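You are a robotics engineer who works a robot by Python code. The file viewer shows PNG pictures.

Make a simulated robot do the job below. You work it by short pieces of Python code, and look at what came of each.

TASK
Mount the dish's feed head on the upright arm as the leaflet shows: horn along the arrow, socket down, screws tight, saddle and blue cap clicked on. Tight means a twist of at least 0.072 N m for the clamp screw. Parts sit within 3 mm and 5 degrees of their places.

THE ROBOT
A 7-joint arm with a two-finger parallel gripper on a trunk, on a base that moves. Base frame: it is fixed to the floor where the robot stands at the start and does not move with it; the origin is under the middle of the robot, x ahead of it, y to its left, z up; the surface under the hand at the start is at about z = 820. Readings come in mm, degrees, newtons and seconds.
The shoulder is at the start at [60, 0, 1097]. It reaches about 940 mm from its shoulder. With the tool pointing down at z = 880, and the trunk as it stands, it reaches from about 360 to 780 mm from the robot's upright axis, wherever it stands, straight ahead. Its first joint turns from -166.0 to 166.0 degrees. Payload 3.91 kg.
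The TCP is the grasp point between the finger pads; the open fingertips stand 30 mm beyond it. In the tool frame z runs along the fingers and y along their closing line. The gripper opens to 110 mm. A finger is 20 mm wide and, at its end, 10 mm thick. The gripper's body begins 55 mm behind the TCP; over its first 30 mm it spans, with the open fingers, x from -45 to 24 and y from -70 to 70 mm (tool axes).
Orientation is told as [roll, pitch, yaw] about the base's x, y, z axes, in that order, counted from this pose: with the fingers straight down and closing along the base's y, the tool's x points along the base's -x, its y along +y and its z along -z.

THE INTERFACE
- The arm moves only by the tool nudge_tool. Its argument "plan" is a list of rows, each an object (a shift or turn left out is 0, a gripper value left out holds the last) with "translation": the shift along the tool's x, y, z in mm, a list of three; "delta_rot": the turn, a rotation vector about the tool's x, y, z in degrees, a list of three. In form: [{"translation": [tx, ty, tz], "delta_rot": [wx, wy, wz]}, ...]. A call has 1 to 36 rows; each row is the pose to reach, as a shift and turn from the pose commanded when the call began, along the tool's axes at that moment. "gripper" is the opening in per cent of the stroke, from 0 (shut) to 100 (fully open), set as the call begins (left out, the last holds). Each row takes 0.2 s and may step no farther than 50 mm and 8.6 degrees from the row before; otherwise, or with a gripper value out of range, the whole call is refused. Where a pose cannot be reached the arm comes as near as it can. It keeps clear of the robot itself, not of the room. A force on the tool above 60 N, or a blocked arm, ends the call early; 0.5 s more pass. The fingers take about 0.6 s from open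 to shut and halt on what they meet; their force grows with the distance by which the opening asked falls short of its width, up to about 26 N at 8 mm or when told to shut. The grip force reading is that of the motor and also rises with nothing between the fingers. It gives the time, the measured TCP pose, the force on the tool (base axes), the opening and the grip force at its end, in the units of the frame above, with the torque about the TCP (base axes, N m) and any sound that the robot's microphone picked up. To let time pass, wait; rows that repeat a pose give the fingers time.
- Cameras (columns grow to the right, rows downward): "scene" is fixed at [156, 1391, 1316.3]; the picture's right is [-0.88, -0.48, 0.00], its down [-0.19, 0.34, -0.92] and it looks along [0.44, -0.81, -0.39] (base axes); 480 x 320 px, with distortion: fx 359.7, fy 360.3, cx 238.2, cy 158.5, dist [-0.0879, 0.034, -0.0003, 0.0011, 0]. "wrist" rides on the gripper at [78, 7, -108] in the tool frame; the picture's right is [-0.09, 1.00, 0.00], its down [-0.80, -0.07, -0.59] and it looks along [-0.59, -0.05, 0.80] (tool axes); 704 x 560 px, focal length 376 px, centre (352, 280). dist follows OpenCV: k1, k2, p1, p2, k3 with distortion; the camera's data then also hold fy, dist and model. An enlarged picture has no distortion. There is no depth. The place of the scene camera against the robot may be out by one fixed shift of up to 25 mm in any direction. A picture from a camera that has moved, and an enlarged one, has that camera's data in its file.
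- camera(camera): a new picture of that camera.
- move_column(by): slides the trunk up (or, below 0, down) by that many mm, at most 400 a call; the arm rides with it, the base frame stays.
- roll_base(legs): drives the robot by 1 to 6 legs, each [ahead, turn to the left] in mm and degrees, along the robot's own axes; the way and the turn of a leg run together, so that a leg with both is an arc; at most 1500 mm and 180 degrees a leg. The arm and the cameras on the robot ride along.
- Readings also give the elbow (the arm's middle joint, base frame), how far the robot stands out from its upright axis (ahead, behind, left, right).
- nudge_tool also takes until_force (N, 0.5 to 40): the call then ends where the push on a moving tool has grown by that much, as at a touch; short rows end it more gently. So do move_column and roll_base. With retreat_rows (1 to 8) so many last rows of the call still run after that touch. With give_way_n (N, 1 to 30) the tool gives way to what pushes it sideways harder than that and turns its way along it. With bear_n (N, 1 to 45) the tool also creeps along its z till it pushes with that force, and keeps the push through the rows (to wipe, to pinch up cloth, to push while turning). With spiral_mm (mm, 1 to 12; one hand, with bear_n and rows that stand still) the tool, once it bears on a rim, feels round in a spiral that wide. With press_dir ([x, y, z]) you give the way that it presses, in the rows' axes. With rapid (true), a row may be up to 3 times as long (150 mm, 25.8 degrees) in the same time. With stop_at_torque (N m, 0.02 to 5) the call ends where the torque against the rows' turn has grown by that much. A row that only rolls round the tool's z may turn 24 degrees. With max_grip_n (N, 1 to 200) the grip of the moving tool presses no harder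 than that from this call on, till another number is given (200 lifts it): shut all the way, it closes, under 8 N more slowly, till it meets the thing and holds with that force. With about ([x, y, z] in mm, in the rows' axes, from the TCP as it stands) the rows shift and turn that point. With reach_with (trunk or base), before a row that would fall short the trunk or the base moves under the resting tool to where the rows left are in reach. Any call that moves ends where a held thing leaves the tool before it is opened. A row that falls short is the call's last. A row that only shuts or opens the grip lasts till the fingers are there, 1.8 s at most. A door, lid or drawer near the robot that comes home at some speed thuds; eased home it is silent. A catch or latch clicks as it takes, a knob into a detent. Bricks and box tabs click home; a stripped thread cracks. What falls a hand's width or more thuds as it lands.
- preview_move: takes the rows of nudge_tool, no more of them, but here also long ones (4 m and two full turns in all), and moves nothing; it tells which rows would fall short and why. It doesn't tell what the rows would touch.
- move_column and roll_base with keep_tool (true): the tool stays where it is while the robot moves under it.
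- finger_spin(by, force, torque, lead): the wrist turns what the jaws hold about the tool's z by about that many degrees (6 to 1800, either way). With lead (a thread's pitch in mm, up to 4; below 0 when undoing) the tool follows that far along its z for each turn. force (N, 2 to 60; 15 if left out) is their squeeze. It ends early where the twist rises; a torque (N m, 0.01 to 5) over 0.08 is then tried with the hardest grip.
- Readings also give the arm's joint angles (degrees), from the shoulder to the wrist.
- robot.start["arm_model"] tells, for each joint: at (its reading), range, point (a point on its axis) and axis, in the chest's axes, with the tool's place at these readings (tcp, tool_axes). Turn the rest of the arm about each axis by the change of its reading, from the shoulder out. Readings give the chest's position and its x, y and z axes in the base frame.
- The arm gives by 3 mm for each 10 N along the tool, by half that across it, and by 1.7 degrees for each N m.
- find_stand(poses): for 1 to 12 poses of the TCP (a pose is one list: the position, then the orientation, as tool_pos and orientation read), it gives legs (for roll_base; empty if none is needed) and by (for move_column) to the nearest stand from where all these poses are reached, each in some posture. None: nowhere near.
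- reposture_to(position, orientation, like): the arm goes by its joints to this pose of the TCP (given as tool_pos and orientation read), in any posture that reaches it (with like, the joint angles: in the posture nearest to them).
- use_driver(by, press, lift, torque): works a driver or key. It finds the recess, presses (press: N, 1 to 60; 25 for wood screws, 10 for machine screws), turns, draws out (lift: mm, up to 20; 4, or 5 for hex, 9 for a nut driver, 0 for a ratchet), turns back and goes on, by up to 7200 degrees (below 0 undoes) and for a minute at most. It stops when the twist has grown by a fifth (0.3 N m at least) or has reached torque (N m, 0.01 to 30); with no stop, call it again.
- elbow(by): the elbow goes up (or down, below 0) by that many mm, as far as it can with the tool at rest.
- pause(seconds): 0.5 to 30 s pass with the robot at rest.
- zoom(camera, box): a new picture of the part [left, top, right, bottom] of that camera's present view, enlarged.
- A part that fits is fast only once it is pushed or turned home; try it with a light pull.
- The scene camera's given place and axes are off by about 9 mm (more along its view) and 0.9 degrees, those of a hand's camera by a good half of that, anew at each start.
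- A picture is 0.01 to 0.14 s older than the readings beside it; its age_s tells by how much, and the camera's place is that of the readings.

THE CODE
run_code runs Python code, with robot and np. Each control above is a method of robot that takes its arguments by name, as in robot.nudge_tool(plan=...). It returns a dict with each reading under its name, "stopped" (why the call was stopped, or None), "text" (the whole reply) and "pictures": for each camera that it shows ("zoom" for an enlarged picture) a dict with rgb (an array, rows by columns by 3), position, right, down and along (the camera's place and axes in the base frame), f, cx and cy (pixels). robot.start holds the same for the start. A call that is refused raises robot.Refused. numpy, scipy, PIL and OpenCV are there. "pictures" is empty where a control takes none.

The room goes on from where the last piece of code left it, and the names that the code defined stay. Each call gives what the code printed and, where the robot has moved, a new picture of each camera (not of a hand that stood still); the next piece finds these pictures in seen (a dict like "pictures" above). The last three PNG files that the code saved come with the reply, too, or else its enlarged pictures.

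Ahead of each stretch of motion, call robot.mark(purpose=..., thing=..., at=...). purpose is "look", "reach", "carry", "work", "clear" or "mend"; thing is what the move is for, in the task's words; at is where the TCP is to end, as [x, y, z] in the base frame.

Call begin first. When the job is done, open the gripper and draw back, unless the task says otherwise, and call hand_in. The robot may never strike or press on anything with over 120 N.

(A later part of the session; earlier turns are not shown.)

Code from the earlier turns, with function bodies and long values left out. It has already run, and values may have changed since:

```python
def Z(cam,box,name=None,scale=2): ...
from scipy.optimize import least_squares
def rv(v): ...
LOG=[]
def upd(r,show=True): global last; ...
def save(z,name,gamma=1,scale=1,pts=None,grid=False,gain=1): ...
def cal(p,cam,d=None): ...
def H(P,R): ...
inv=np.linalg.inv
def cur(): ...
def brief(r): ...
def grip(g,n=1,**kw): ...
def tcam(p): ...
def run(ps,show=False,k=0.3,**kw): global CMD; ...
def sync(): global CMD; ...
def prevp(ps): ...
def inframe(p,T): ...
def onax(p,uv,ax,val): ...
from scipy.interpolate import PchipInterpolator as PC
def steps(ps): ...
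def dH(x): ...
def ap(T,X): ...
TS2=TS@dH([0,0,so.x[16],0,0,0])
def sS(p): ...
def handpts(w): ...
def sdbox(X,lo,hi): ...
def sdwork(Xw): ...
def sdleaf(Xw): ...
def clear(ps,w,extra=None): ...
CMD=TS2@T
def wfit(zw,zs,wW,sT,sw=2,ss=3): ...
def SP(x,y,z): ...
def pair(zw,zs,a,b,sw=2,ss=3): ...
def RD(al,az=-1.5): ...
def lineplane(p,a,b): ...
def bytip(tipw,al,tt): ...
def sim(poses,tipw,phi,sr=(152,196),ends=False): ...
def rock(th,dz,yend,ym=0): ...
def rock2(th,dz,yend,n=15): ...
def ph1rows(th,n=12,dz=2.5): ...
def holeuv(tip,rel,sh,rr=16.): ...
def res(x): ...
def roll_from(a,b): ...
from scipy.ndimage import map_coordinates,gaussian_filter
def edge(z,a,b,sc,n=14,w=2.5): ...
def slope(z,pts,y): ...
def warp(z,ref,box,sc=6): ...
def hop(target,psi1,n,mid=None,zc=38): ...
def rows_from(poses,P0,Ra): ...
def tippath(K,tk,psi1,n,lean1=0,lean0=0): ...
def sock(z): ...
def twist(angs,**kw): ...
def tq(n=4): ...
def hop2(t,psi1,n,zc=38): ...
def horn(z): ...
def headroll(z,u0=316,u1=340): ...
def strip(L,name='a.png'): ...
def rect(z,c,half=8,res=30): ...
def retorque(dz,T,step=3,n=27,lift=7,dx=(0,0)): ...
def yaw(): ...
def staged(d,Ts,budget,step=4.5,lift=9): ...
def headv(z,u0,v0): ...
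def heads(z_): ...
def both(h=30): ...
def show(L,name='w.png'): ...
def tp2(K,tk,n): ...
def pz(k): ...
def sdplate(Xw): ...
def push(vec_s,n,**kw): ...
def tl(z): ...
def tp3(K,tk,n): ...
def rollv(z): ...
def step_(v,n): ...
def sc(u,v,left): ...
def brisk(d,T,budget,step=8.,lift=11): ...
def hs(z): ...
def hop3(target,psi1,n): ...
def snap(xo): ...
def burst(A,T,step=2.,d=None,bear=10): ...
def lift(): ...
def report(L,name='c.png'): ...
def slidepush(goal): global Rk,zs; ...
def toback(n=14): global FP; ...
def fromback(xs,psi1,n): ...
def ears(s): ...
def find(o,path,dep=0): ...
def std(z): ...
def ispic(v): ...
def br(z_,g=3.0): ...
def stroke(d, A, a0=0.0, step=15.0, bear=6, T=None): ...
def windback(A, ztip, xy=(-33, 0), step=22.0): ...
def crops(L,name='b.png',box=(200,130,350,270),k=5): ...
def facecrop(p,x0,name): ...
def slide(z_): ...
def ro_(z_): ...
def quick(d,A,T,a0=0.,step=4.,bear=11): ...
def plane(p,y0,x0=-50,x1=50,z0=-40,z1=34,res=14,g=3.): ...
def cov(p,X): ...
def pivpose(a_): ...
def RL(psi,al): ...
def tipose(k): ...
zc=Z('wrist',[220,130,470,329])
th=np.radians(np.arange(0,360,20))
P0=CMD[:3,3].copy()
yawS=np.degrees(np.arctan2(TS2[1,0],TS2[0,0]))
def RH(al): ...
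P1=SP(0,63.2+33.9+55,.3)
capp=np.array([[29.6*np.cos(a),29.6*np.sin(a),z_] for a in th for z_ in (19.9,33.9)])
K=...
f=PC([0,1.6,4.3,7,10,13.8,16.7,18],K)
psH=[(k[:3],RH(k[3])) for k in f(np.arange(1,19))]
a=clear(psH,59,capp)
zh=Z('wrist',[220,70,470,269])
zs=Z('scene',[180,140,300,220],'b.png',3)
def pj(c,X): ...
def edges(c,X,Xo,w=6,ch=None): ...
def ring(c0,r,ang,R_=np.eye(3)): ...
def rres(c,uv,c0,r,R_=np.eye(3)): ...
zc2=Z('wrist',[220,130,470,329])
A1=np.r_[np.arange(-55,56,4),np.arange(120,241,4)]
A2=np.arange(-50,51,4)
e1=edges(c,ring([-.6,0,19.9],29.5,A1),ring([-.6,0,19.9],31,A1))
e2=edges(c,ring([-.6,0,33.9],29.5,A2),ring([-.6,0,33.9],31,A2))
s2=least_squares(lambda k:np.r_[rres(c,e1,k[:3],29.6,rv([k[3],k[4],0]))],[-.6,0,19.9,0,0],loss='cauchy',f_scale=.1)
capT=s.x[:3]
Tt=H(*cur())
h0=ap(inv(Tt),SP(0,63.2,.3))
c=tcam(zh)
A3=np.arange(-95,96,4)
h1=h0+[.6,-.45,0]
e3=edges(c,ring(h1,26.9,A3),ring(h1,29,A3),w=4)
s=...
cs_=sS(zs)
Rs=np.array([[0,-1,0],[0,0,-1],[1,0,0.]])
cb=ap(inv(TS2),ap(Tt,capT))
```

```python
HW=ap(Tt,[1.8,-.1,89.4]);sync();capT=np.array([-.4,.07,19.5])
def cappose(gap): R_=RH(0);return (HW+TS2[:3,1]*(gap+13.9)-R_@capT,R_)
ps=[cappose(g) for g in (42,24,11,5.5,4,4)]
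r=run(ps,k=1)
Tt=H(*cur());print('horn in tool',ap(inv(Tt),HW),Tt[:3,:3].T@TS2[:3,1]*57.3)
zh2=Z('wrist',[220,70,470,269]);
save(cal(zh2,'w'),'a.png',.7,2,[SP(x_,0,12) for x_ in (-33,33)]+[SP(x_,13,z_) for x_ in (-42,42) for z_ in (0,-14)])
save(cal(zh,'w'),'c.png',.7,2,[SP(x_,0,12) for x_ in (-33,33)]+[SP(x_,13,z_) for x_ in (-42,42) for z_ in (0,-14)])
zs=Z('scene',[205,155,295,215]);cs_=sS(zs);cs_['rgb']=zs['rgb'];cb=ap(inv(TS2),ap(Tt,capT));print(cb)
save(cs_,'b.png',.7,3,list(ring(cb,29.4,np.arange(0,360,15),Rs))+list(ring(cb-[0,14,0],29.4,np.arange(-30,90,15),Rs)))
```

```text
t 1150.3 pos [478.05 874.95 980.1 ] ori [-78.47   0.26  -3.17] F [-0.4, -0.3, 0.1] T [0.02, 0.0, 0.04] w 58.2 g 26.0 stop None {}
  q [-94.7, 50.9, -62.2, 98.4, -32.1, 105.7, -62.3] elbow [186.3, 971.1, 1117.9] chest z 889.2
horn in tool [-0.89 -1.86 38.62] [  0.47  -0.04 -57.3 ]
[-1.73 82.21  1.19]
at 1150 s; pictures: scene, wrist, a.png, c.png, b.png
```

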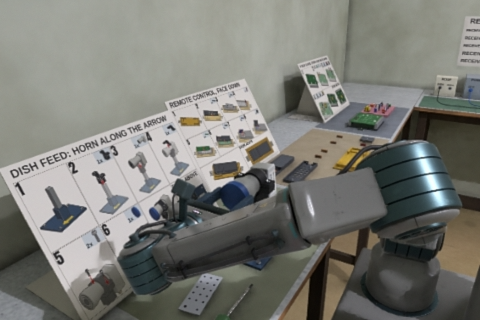

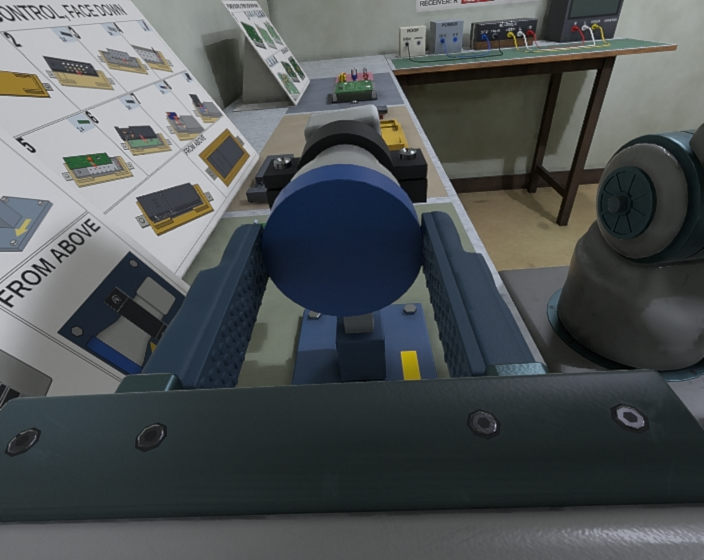

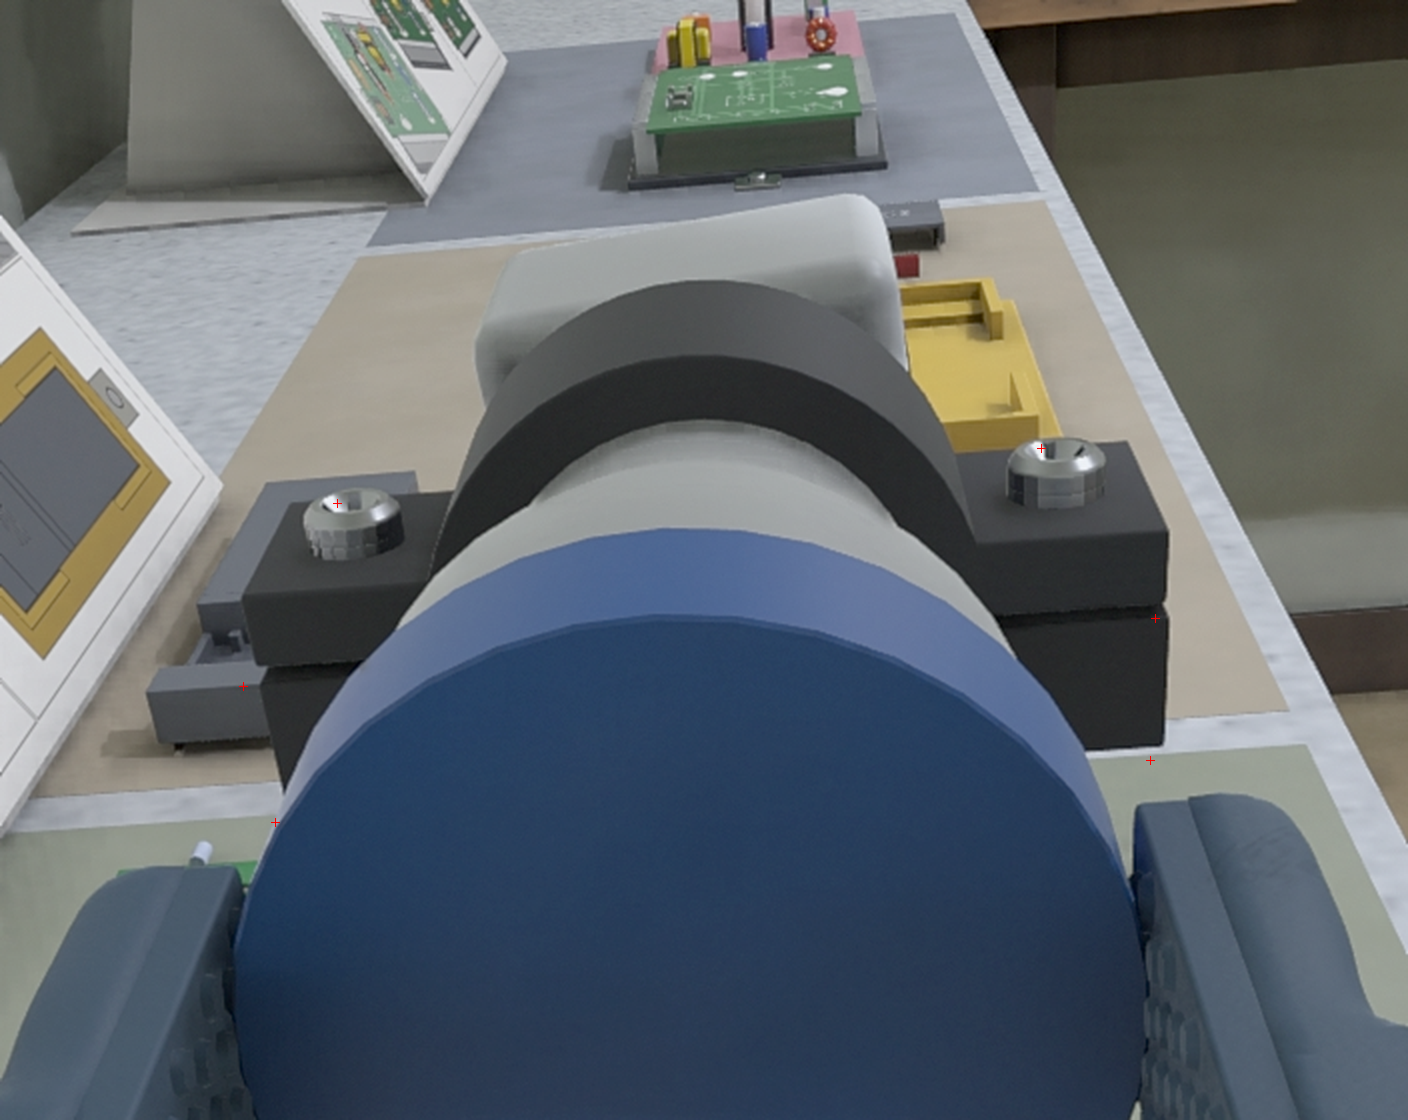

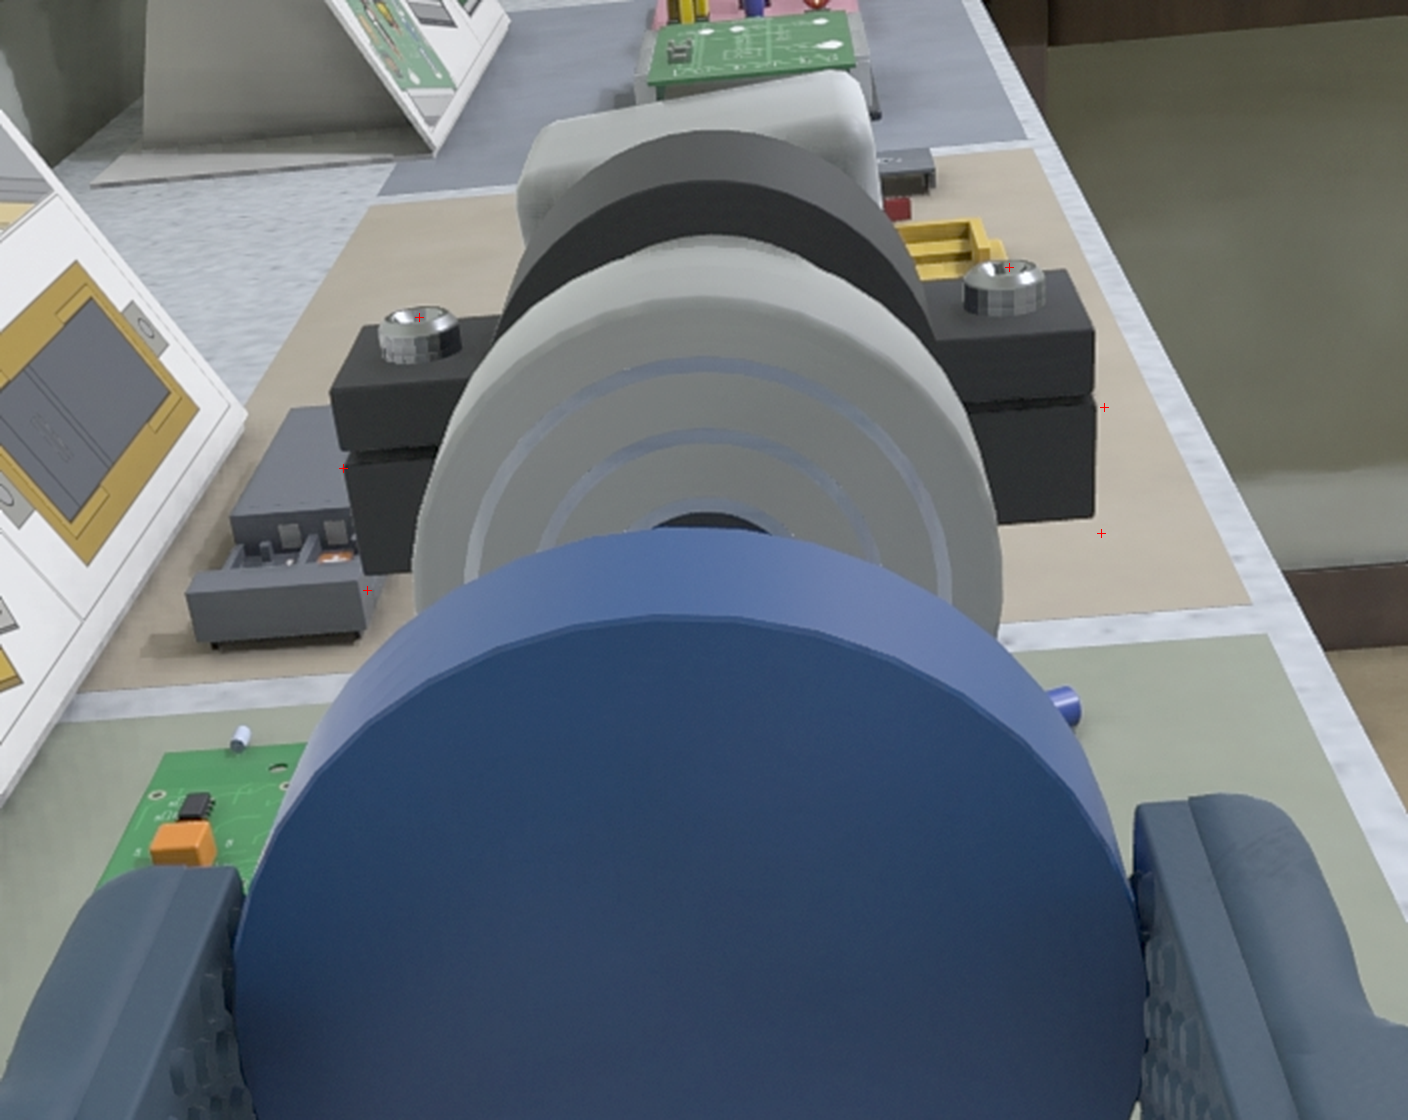

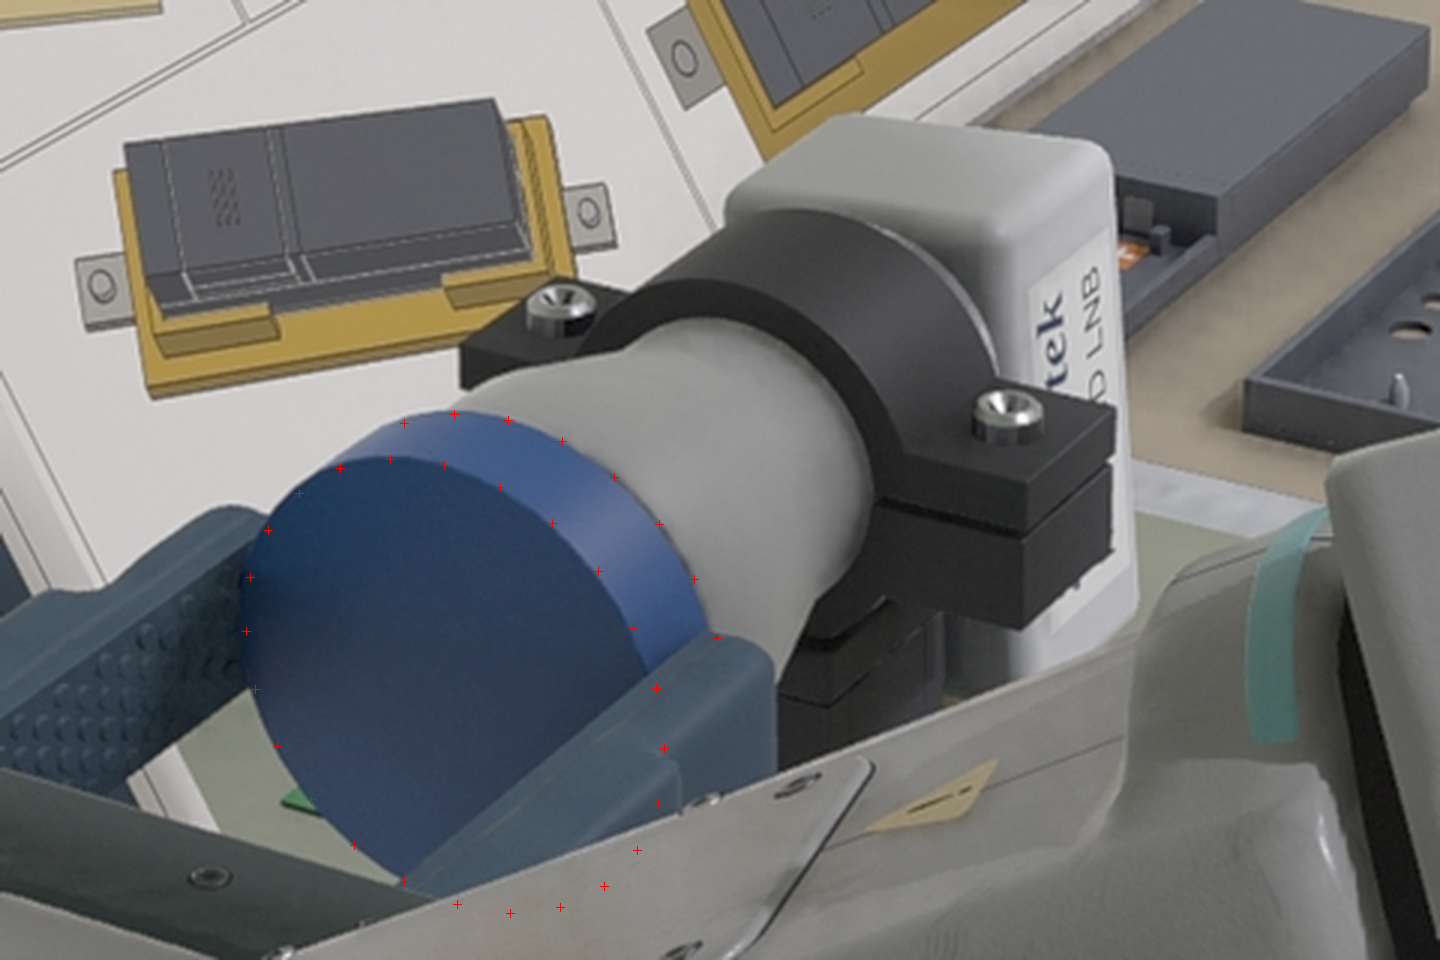

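```python
def fitS(z,uv,Xs,R_):
    c=tcam(z);s=least_squares(lambda t:(pj(c,Xs@R_.T+t)-np.array(uv)/2).ravel(),[0,0,120]);return s.x,s.fun
def Rts(l): 
    return None
R2=cur()[1].T@TS2[:3,:3]
c1=cal(zh,'w');t1=tcam(zh);R1=np.array([t1['right'],t1['down'],t1['along']]).T@np.array([c1['right'],c1['down'],c1['along']])@TS2[:3,:3]
Xs=np.array([[33,0,11.7],[-33,0,11.7],[41.5,12.5,8.6],[-41.5,12.5,8.6],[-41.5,12.5,-12.5]])
u1=[(419,317),(1004,271),(332,392),(1094,331),(1095,516)];u2=[(352,503),(1057,449),(243,600),(1167,531),(1164,744)]
ta,fa=fitS(zh,u1,Xs,R1);tb,fb=fitS(zh2,u2,Xs,R2);print(ta,fa.round(1));print(tb,fb.round(1))
hS=R1.T@(np.array([1.8,-.1,89.4])-ta);print('horn in saddle',hS,'horn in tool now',R2@hS+tb)
# scene: cap rim vs horn
e1=edges(cs_,ring(cb+[.5,0,.3],29.4,np.arange(-30,140,5),Rs),ring(cb+[.5,0,.3],31,np.arange(-30,140,5),Rs),w=3)
for yy in (80.5,81.2,82):
    s=least_squares(lambda k:rres(cs_,e1,[k[0],yy,k[1]],k[2],Rs),[0,0,29.4],loss='cauchy',f_scale=.1);print(yy,s.x,s.fun.std())
```

```text
[  0.7   -0.11 153.85] [ 0.   2.2  0.5  0.4  0.2 -1.5  0.7 -2.6 -1.4  1.7]
[ -2.26  -0.21 101.05] [-0.3  2.4  0.1  1.8  0.2 -2.1  1.4 -2.9 -1.5  1.2]
horn in saddle [-0.19 64.45  1.33] horn in tool now [-0.4  -0.06 36.61]
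80.5 [ 0.59 -0.27 30.05] 0.612057578703372
81.2 [ 0.13  0.18 30.01] 0.6112100190672701
82 [-0.3   0.4  30.25] 0.6709822658612868
at 1150 s; pictures: none, as the robot has not moved
```

```python
robot.mark(purpose='work',thing='blue cap: press it on the horn',at=[float(v) for v in SP(0,85,.3)])
Pst=cur()[0].copy()
r=upd(robot.nudge_tool(plan=[dict(translation=[0,0,float(z_)]) for z_ in (2,3.5,5,7,9,11,12.5,14,15.5,17,18.3,19.5)],until_force=15),False)
brief(r);print('went',(Pst-cur()[0])@TS2[:3,1],r.get('heard'))
Fy=np.array(r['force'])@TS2[:3,1]
if Fy>6:
    r=upd(robot.nudge_tool(plan=[dict(translation=[0,0,-float((Fy-2)*.3)])]),False);brief(r);print(r.get('heard'))
sync()
zh3=Z('wrist',[220,70,470,269]);save(zh3,'a.png',.7,2)
zs=Z('scene',[205,155,295,215]);save(zs,'b.png',.7,3)
```

```text
t 1153.0 pos [478.74 859.89 980.12] ori [-78.22   0.34  -3.02] F [1.1, 8.5, -4.3] T [0.27, -0.07, -0.01] w 58.2 g 26.2 stop None {}
went 14.99520472344952 None
t 1153.6 pos [478.84 859.97 980.1 ] ori [-78.16   0.35  -3.13] F [-0.4, 5.0, -5.5] T [0.2, -0.01, -0.03] w 58.2 g 26.2 stop None {}
None
at 1155 s; pictures: scene, wrist, a.png, b.png
```

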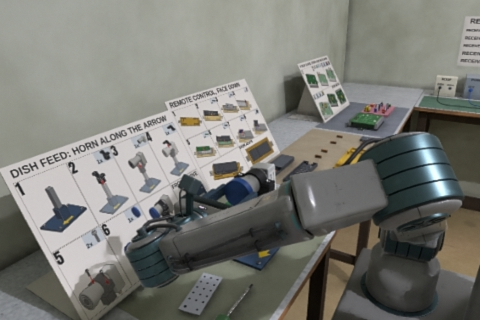

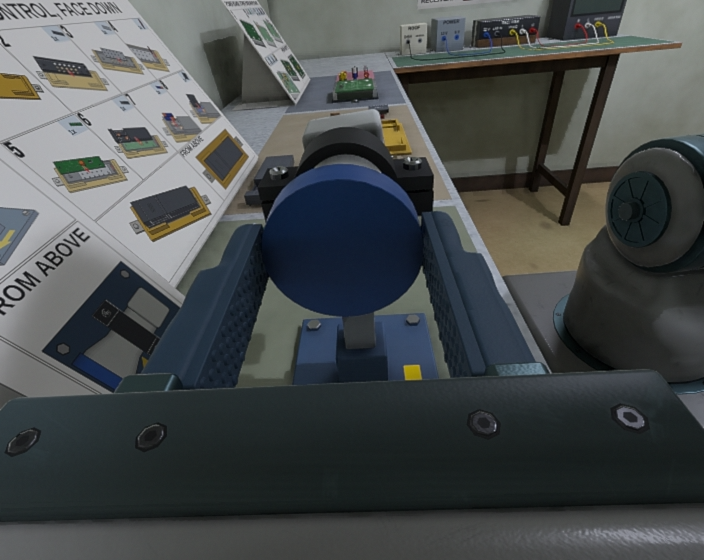

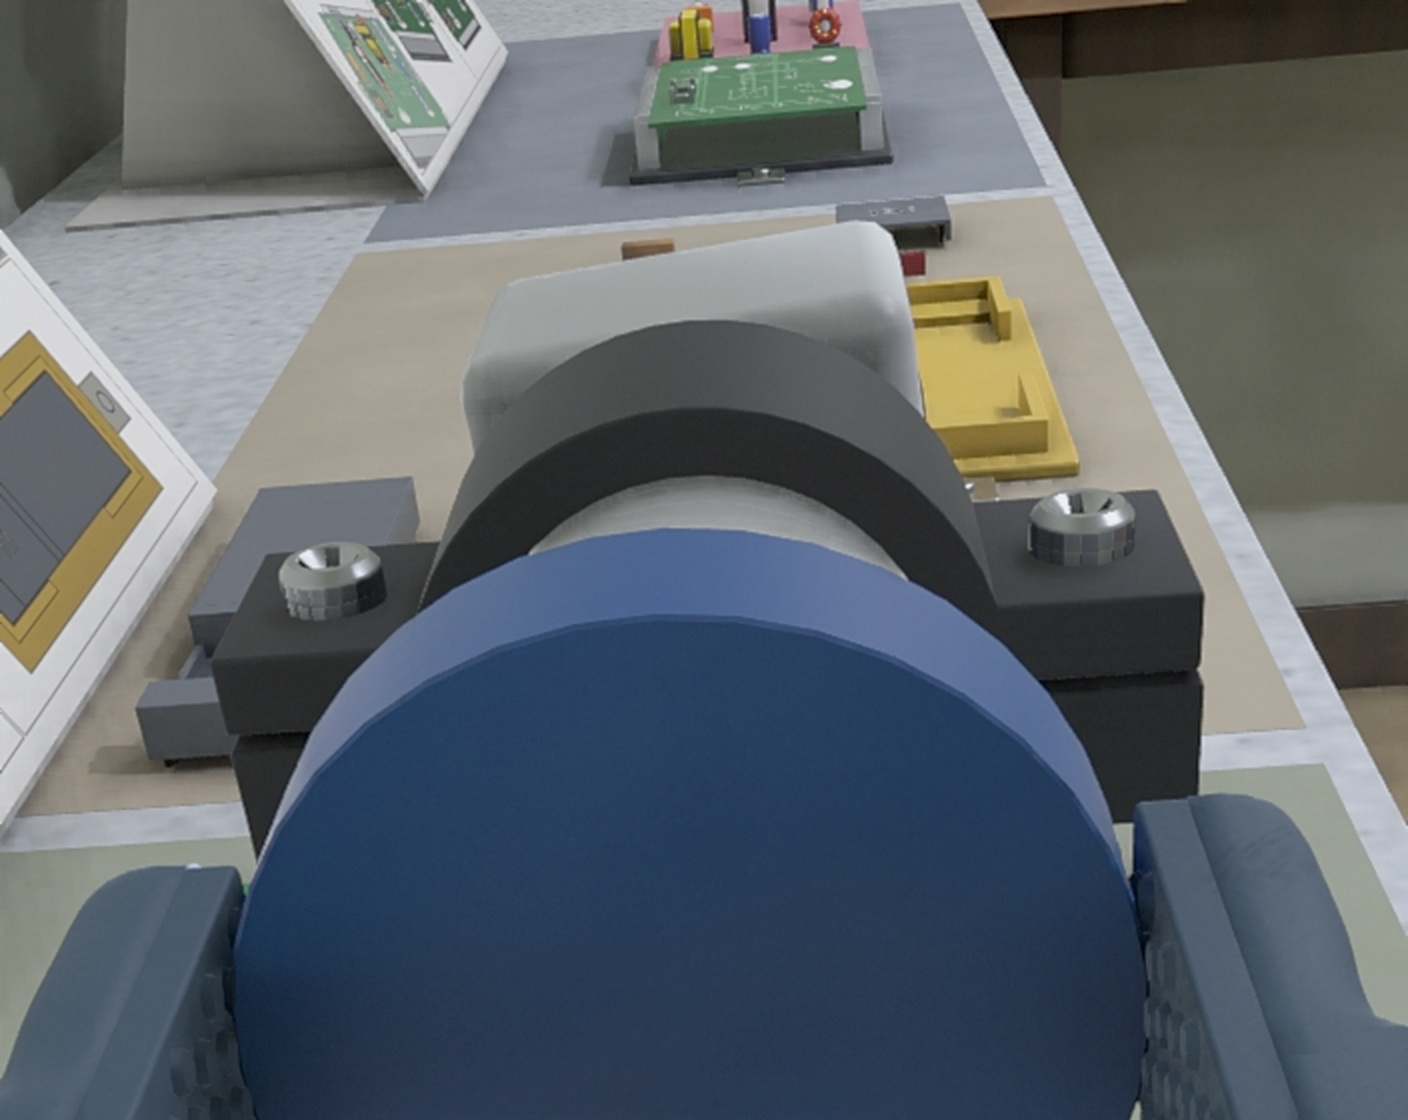

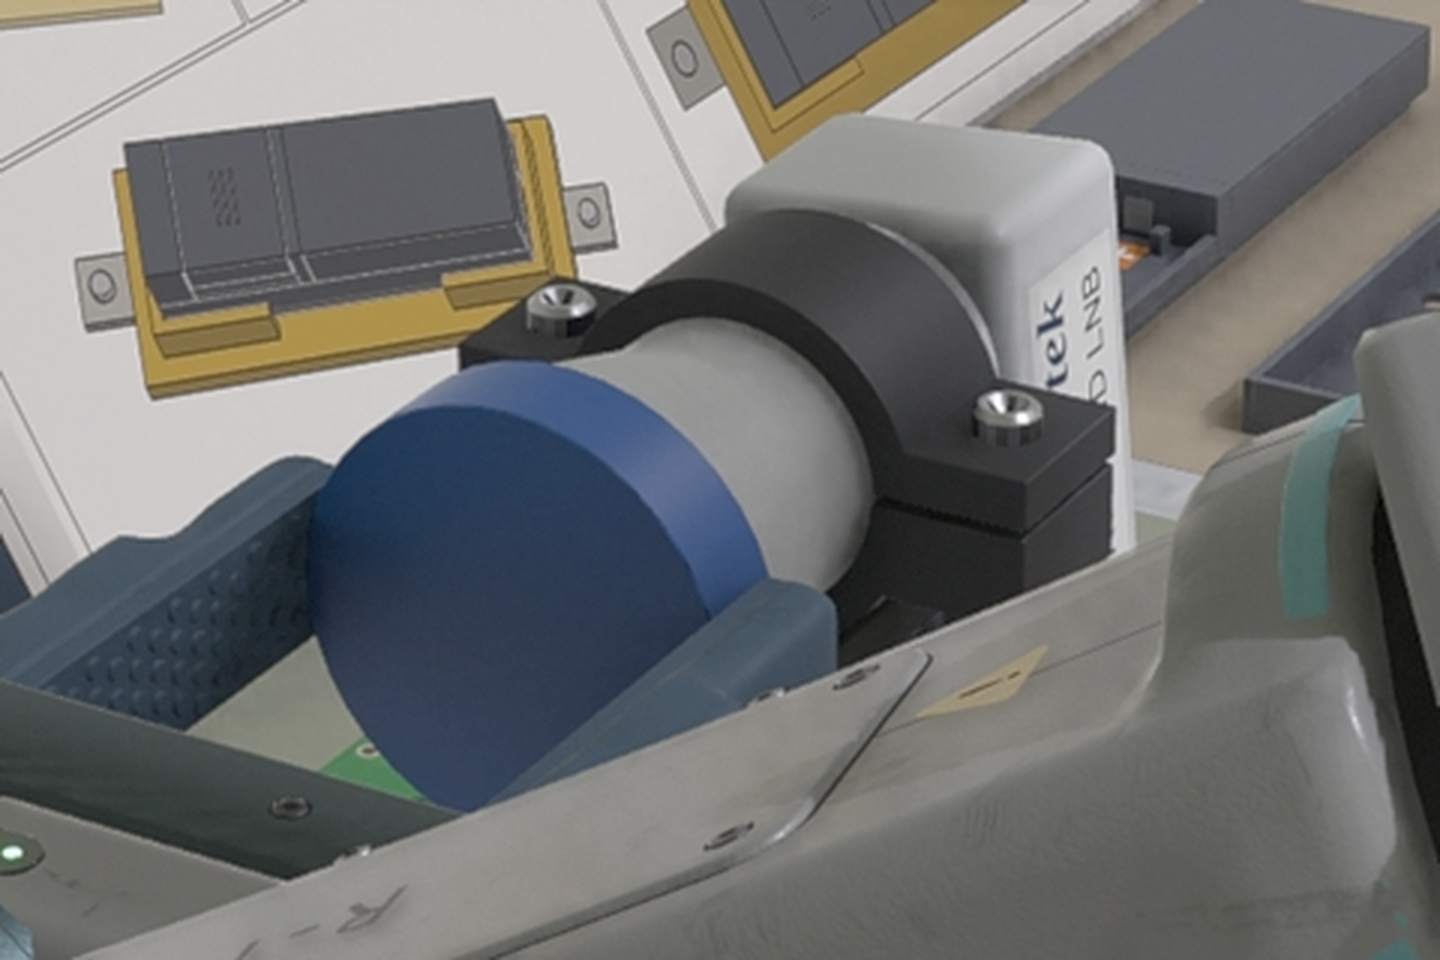

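```python
print([(i,l['t'],l.get('heard'),l['force']) for i,l in enumerate(LOG) if l.get('heard')])
tot=0
for i,(dx,dz) in enumerate(((-.8,3.6),(0,1.4),(0,1.4),(0,1.4))):
    r=upd(robot.nudge_tool(plan=[dict(translation=[dx*u,0,dz*u]) for u in ((.5,1) if i==0 else (1,))]),False);tot+=dz
    went=(Pst-cur()[0])@TS2[:3,1];Fy=np.array(r['force'])@TS2[:3,1];print(r['t'],r['force'],r['ft_torque'],'went %.2f'%went,r.get('heard'))
    if r.get('heard') or Fy>21 or went>17.3: break
r=upd(robot.nudge_tool(plan=[dict(translation=[0,0,-float(Fy*.42*u)]) for u in (.7,1)]),False);brief(r);print(r.get('heard'),(Pst-cur()[0])@TS2[:3,1])
sync()
zs=Z('scene',[205,155,295,215]);save(zs,'b.png',.7,3)
```

```text
[(12, 47.2, 'snap', [1.6, -3.5, -1.4])]
1157.7 [1.6, 9.5, -2.5] [0.19, -0.03, 0.07] went 16.12 None
1158.1 [0.7, 12.3, -1.3] [0.1, -0.04, 0.04] went 16.73 snap
t 1159.0 pos [479.71 857.81 978.63] ori [-78.28   0.33  -3.15] F [-4.5, -2.3, -4.3] T [0.1, 0.01, 0.1] w 58.2 g 25.8 stop None {}
None 17.034608782821884
at 1159 s; pictures: scene, wrist, b.png
```

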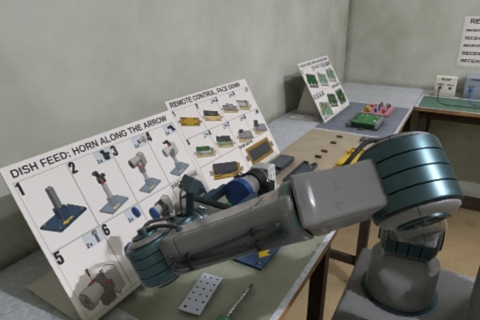

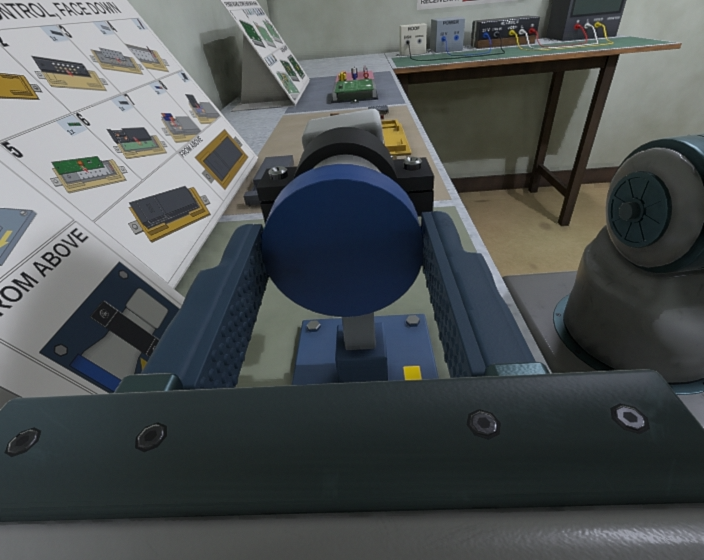

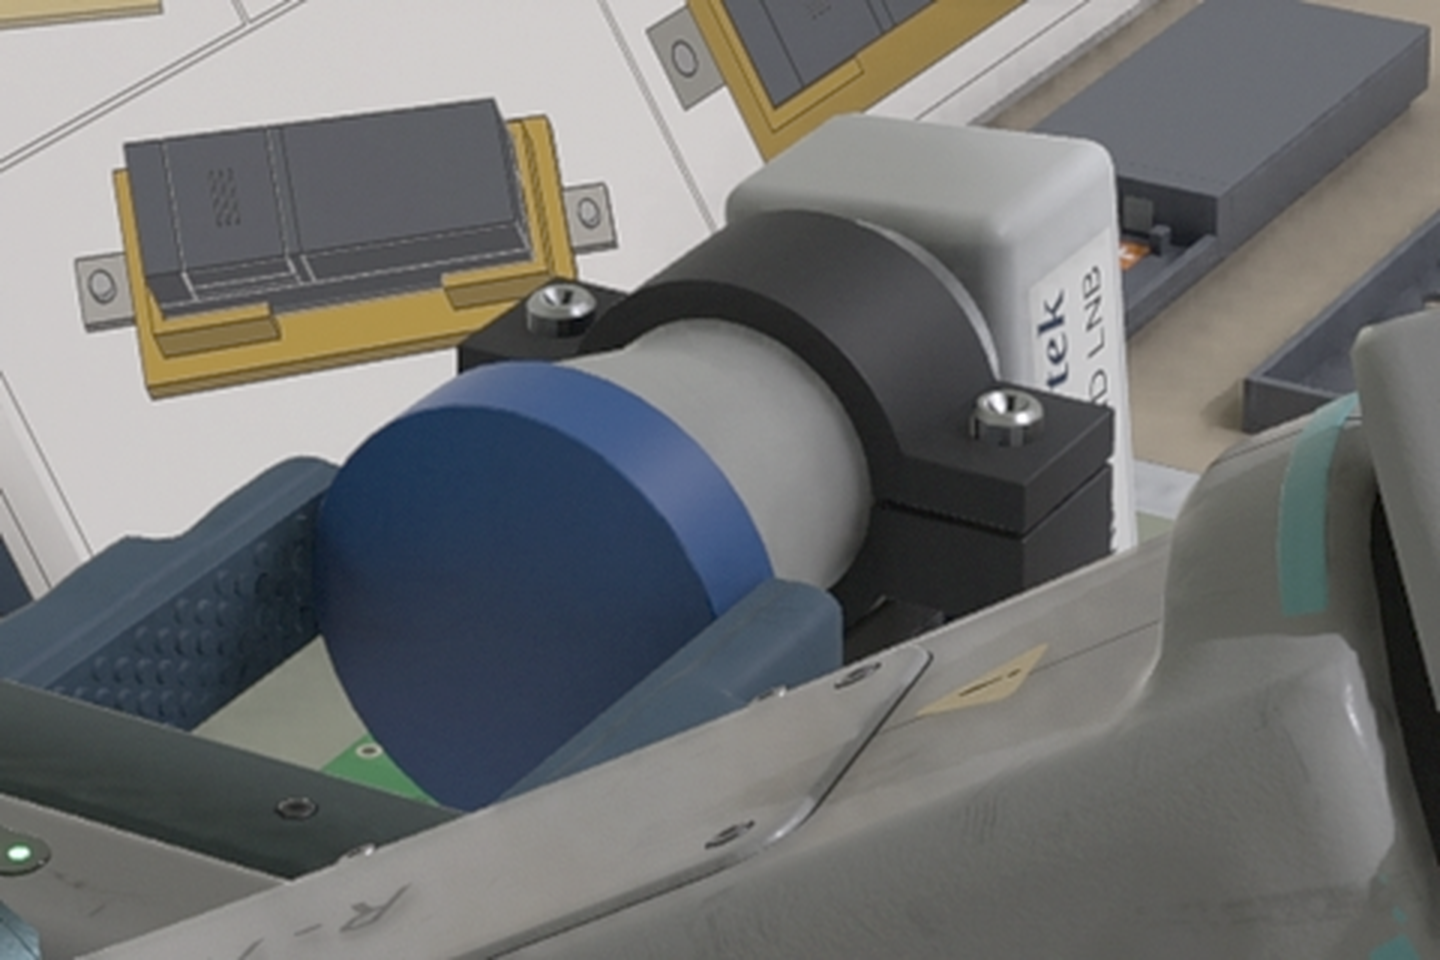

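```python
def wroll(z):
    c=inframe(cal(z,'w'),TS2);c['rgb']=z['rgb'];xs=np.linspace(-13,16,20)
    p=pj(c,np.c_[xs,0*xs-55.5,24.6-xs*.075]);B=z['rgb'][60:190,:,2].astype(float);s=np.arange(-7,7,.2)
    U_=p[:,0][:,None]+0*s;V_=p[:,1][:,None]+s
    pr=map_coordinates(gaussian_filter(B,(.7,1.5)),[V_-60.5,U_-.5],order=3);g=np.gradient(pr,axis=1);v=V_[np.arange(len(xs)),g.argmax(1)]
    X=np.array([onax(c,q,1,-55.5) for q in np.c_[p[:,0],v]])
    i,j=np.triu_indices(len(xs),7);k=np.median((X[j,2]-X[i,2])/(X[j,0]-X[i,0]));e=X[:,2]-k*X[:,0];m=np.abs(e-np.median(e))<.12
    if m.sum()>8: k=np.polyfit(X[m,0],X[m,2],1)[0]
    return -np.degrees(np.arctan(k)),int(m.sum())
ref=[wroll(zh2),wroll(zh3)];print(ref)
robot.mark(purpose='work',thing='blue cap: light pull to check it',at=[float(v) for v in cur()[0]])
r=upd(robot.nudge_tool(plan=[dict(translation=[-.5*u,.55*u,-1.4*u]) for u in (.6,1)]),False);went=(Pst-cur()[0])@TS2[:3,1];print(r['t'],r['force'],r['ft_torque'],'went %.2f'%went,r.get('heard'))
held=np.array(r['force'])@TS2[:3,1]<-3 and not r.get('heard')
ZL=[Z('wrist',[220,70,470,269])];w0=wroll(ZL[-1]);print(held,w0)
if held and all(4.2<w[0]<5.4 and w[1]>10 for w in ref+[w0]):
    robot.mark(purpose='mend',thing='feed head: turn it back toward upright',at=[float(v) for v in cur()[0]])
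    off=4.74-ref[0][0];tot=0
    for i,a in enumerate((1.6,.7,.6,.6,.6)):
        r=upd(robot.nudge_tool(plan=[dict(translation=[0,0,(1.0 if i==0 else 0)*u],delta_rot=[0,0,a*u]) for u in ((.5,1) if i==0 else (1,))]),False);tot+=a
        ZL.append(Z('wrist',[220,70,470,269]));w=wroll(ZL[-1]);print(r['t'],tot,r['force'],r['ft_torque'],'roll %.2f'%(w[0]+off),w[1],r.get('heard'))
        if w[0]+off<3.65 or abs(r['ft_torque'][1])>.8 or r.get('heard') or w[1]<8: break
    robot.mark(purpose='clear',thing='blue cap',at=[float(v) for v in SP(0,135,5)])
    r=grip(66);print(r.get('heard'));ZL.append(Z('wrist',[220,70,470,269]));print(wroll(ZL[-1])[0]+off)
sync();save(ZL[-1],'a.png',.7,2)
zs=Z('scene',[205,155,295,215]);save(zs,'b.png',.7,3)
```

```text
[(np.float64(8.58448795661267), 2), (np.float64(10.262518837116286), 3)]
1162.2 [0.9, -2.3, -5.0] [0.14, -0.03, 0.13] went 16.84 None
False (np.float64(-0.02470229984590823), 20)
at 1163 s; pictures: scene, wrist, a.png, b.png
```

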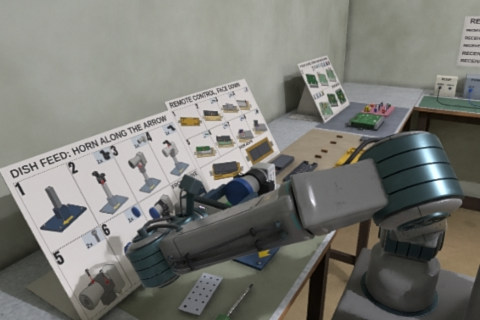

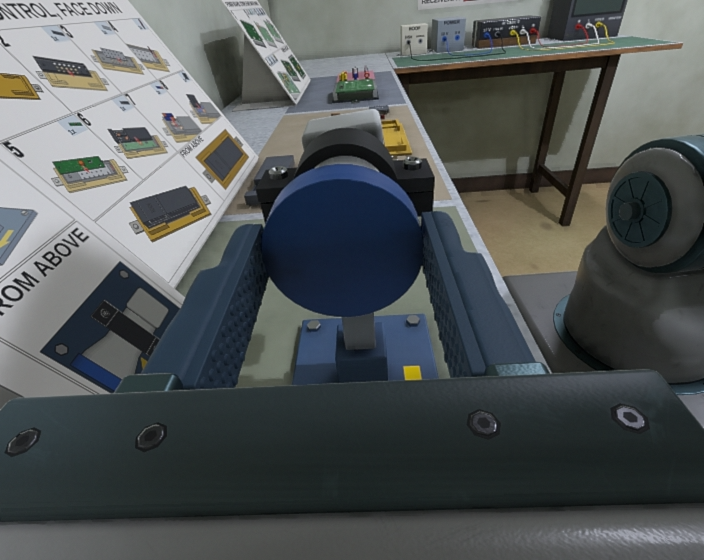

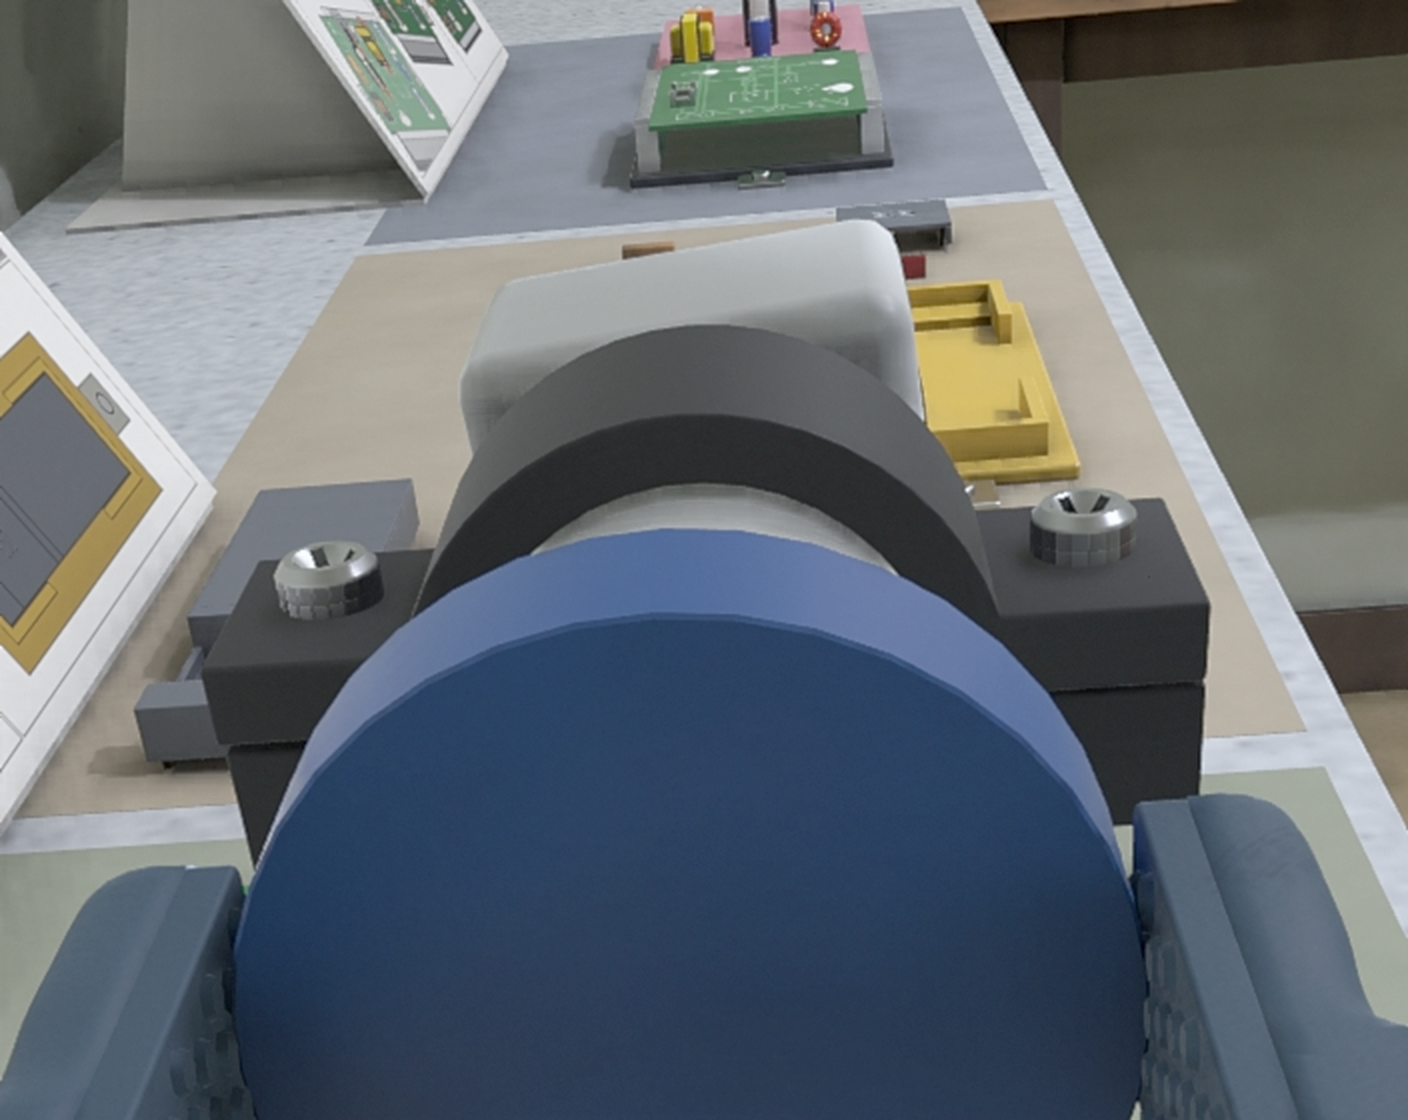

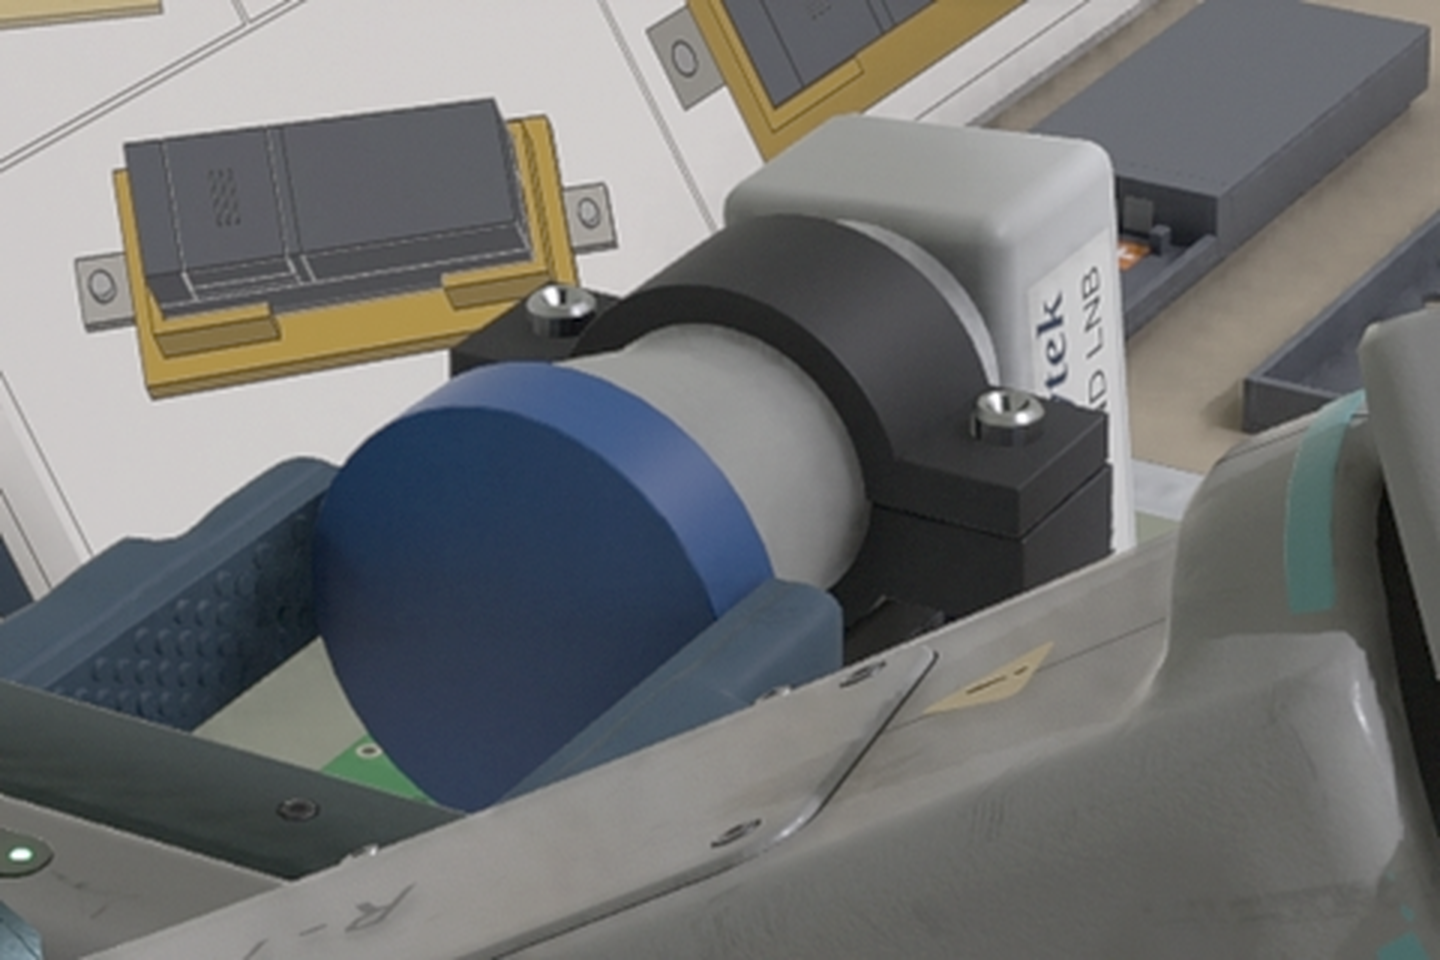

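```python
robot.mark(purpose='clear',thing='blue cap',at=[float(v) for v in cur()[0]])
r=grip(66);print(r.get('heard'));sync()
ZL.append(Z('wrist',[220,70,470,269]));save(ZL[-1],'a.png',.7,2)
zs=Z('scene',[205,155,295,215]);save(zs,'b.png',.7,3)
```

```text
t 1167.2 pos [478.04 858.27 978.55] ori [-78.23   0.21  -3.02] F [0.2, 0.4, 0.0] T [0.03, -0.02, 0.0] w 73.2 g 0.1 stop None {'mean force': [0.25, -0.57, 0.09]}
None
at 1167 s; pictures: scene, wrist, a.png, b.png
```

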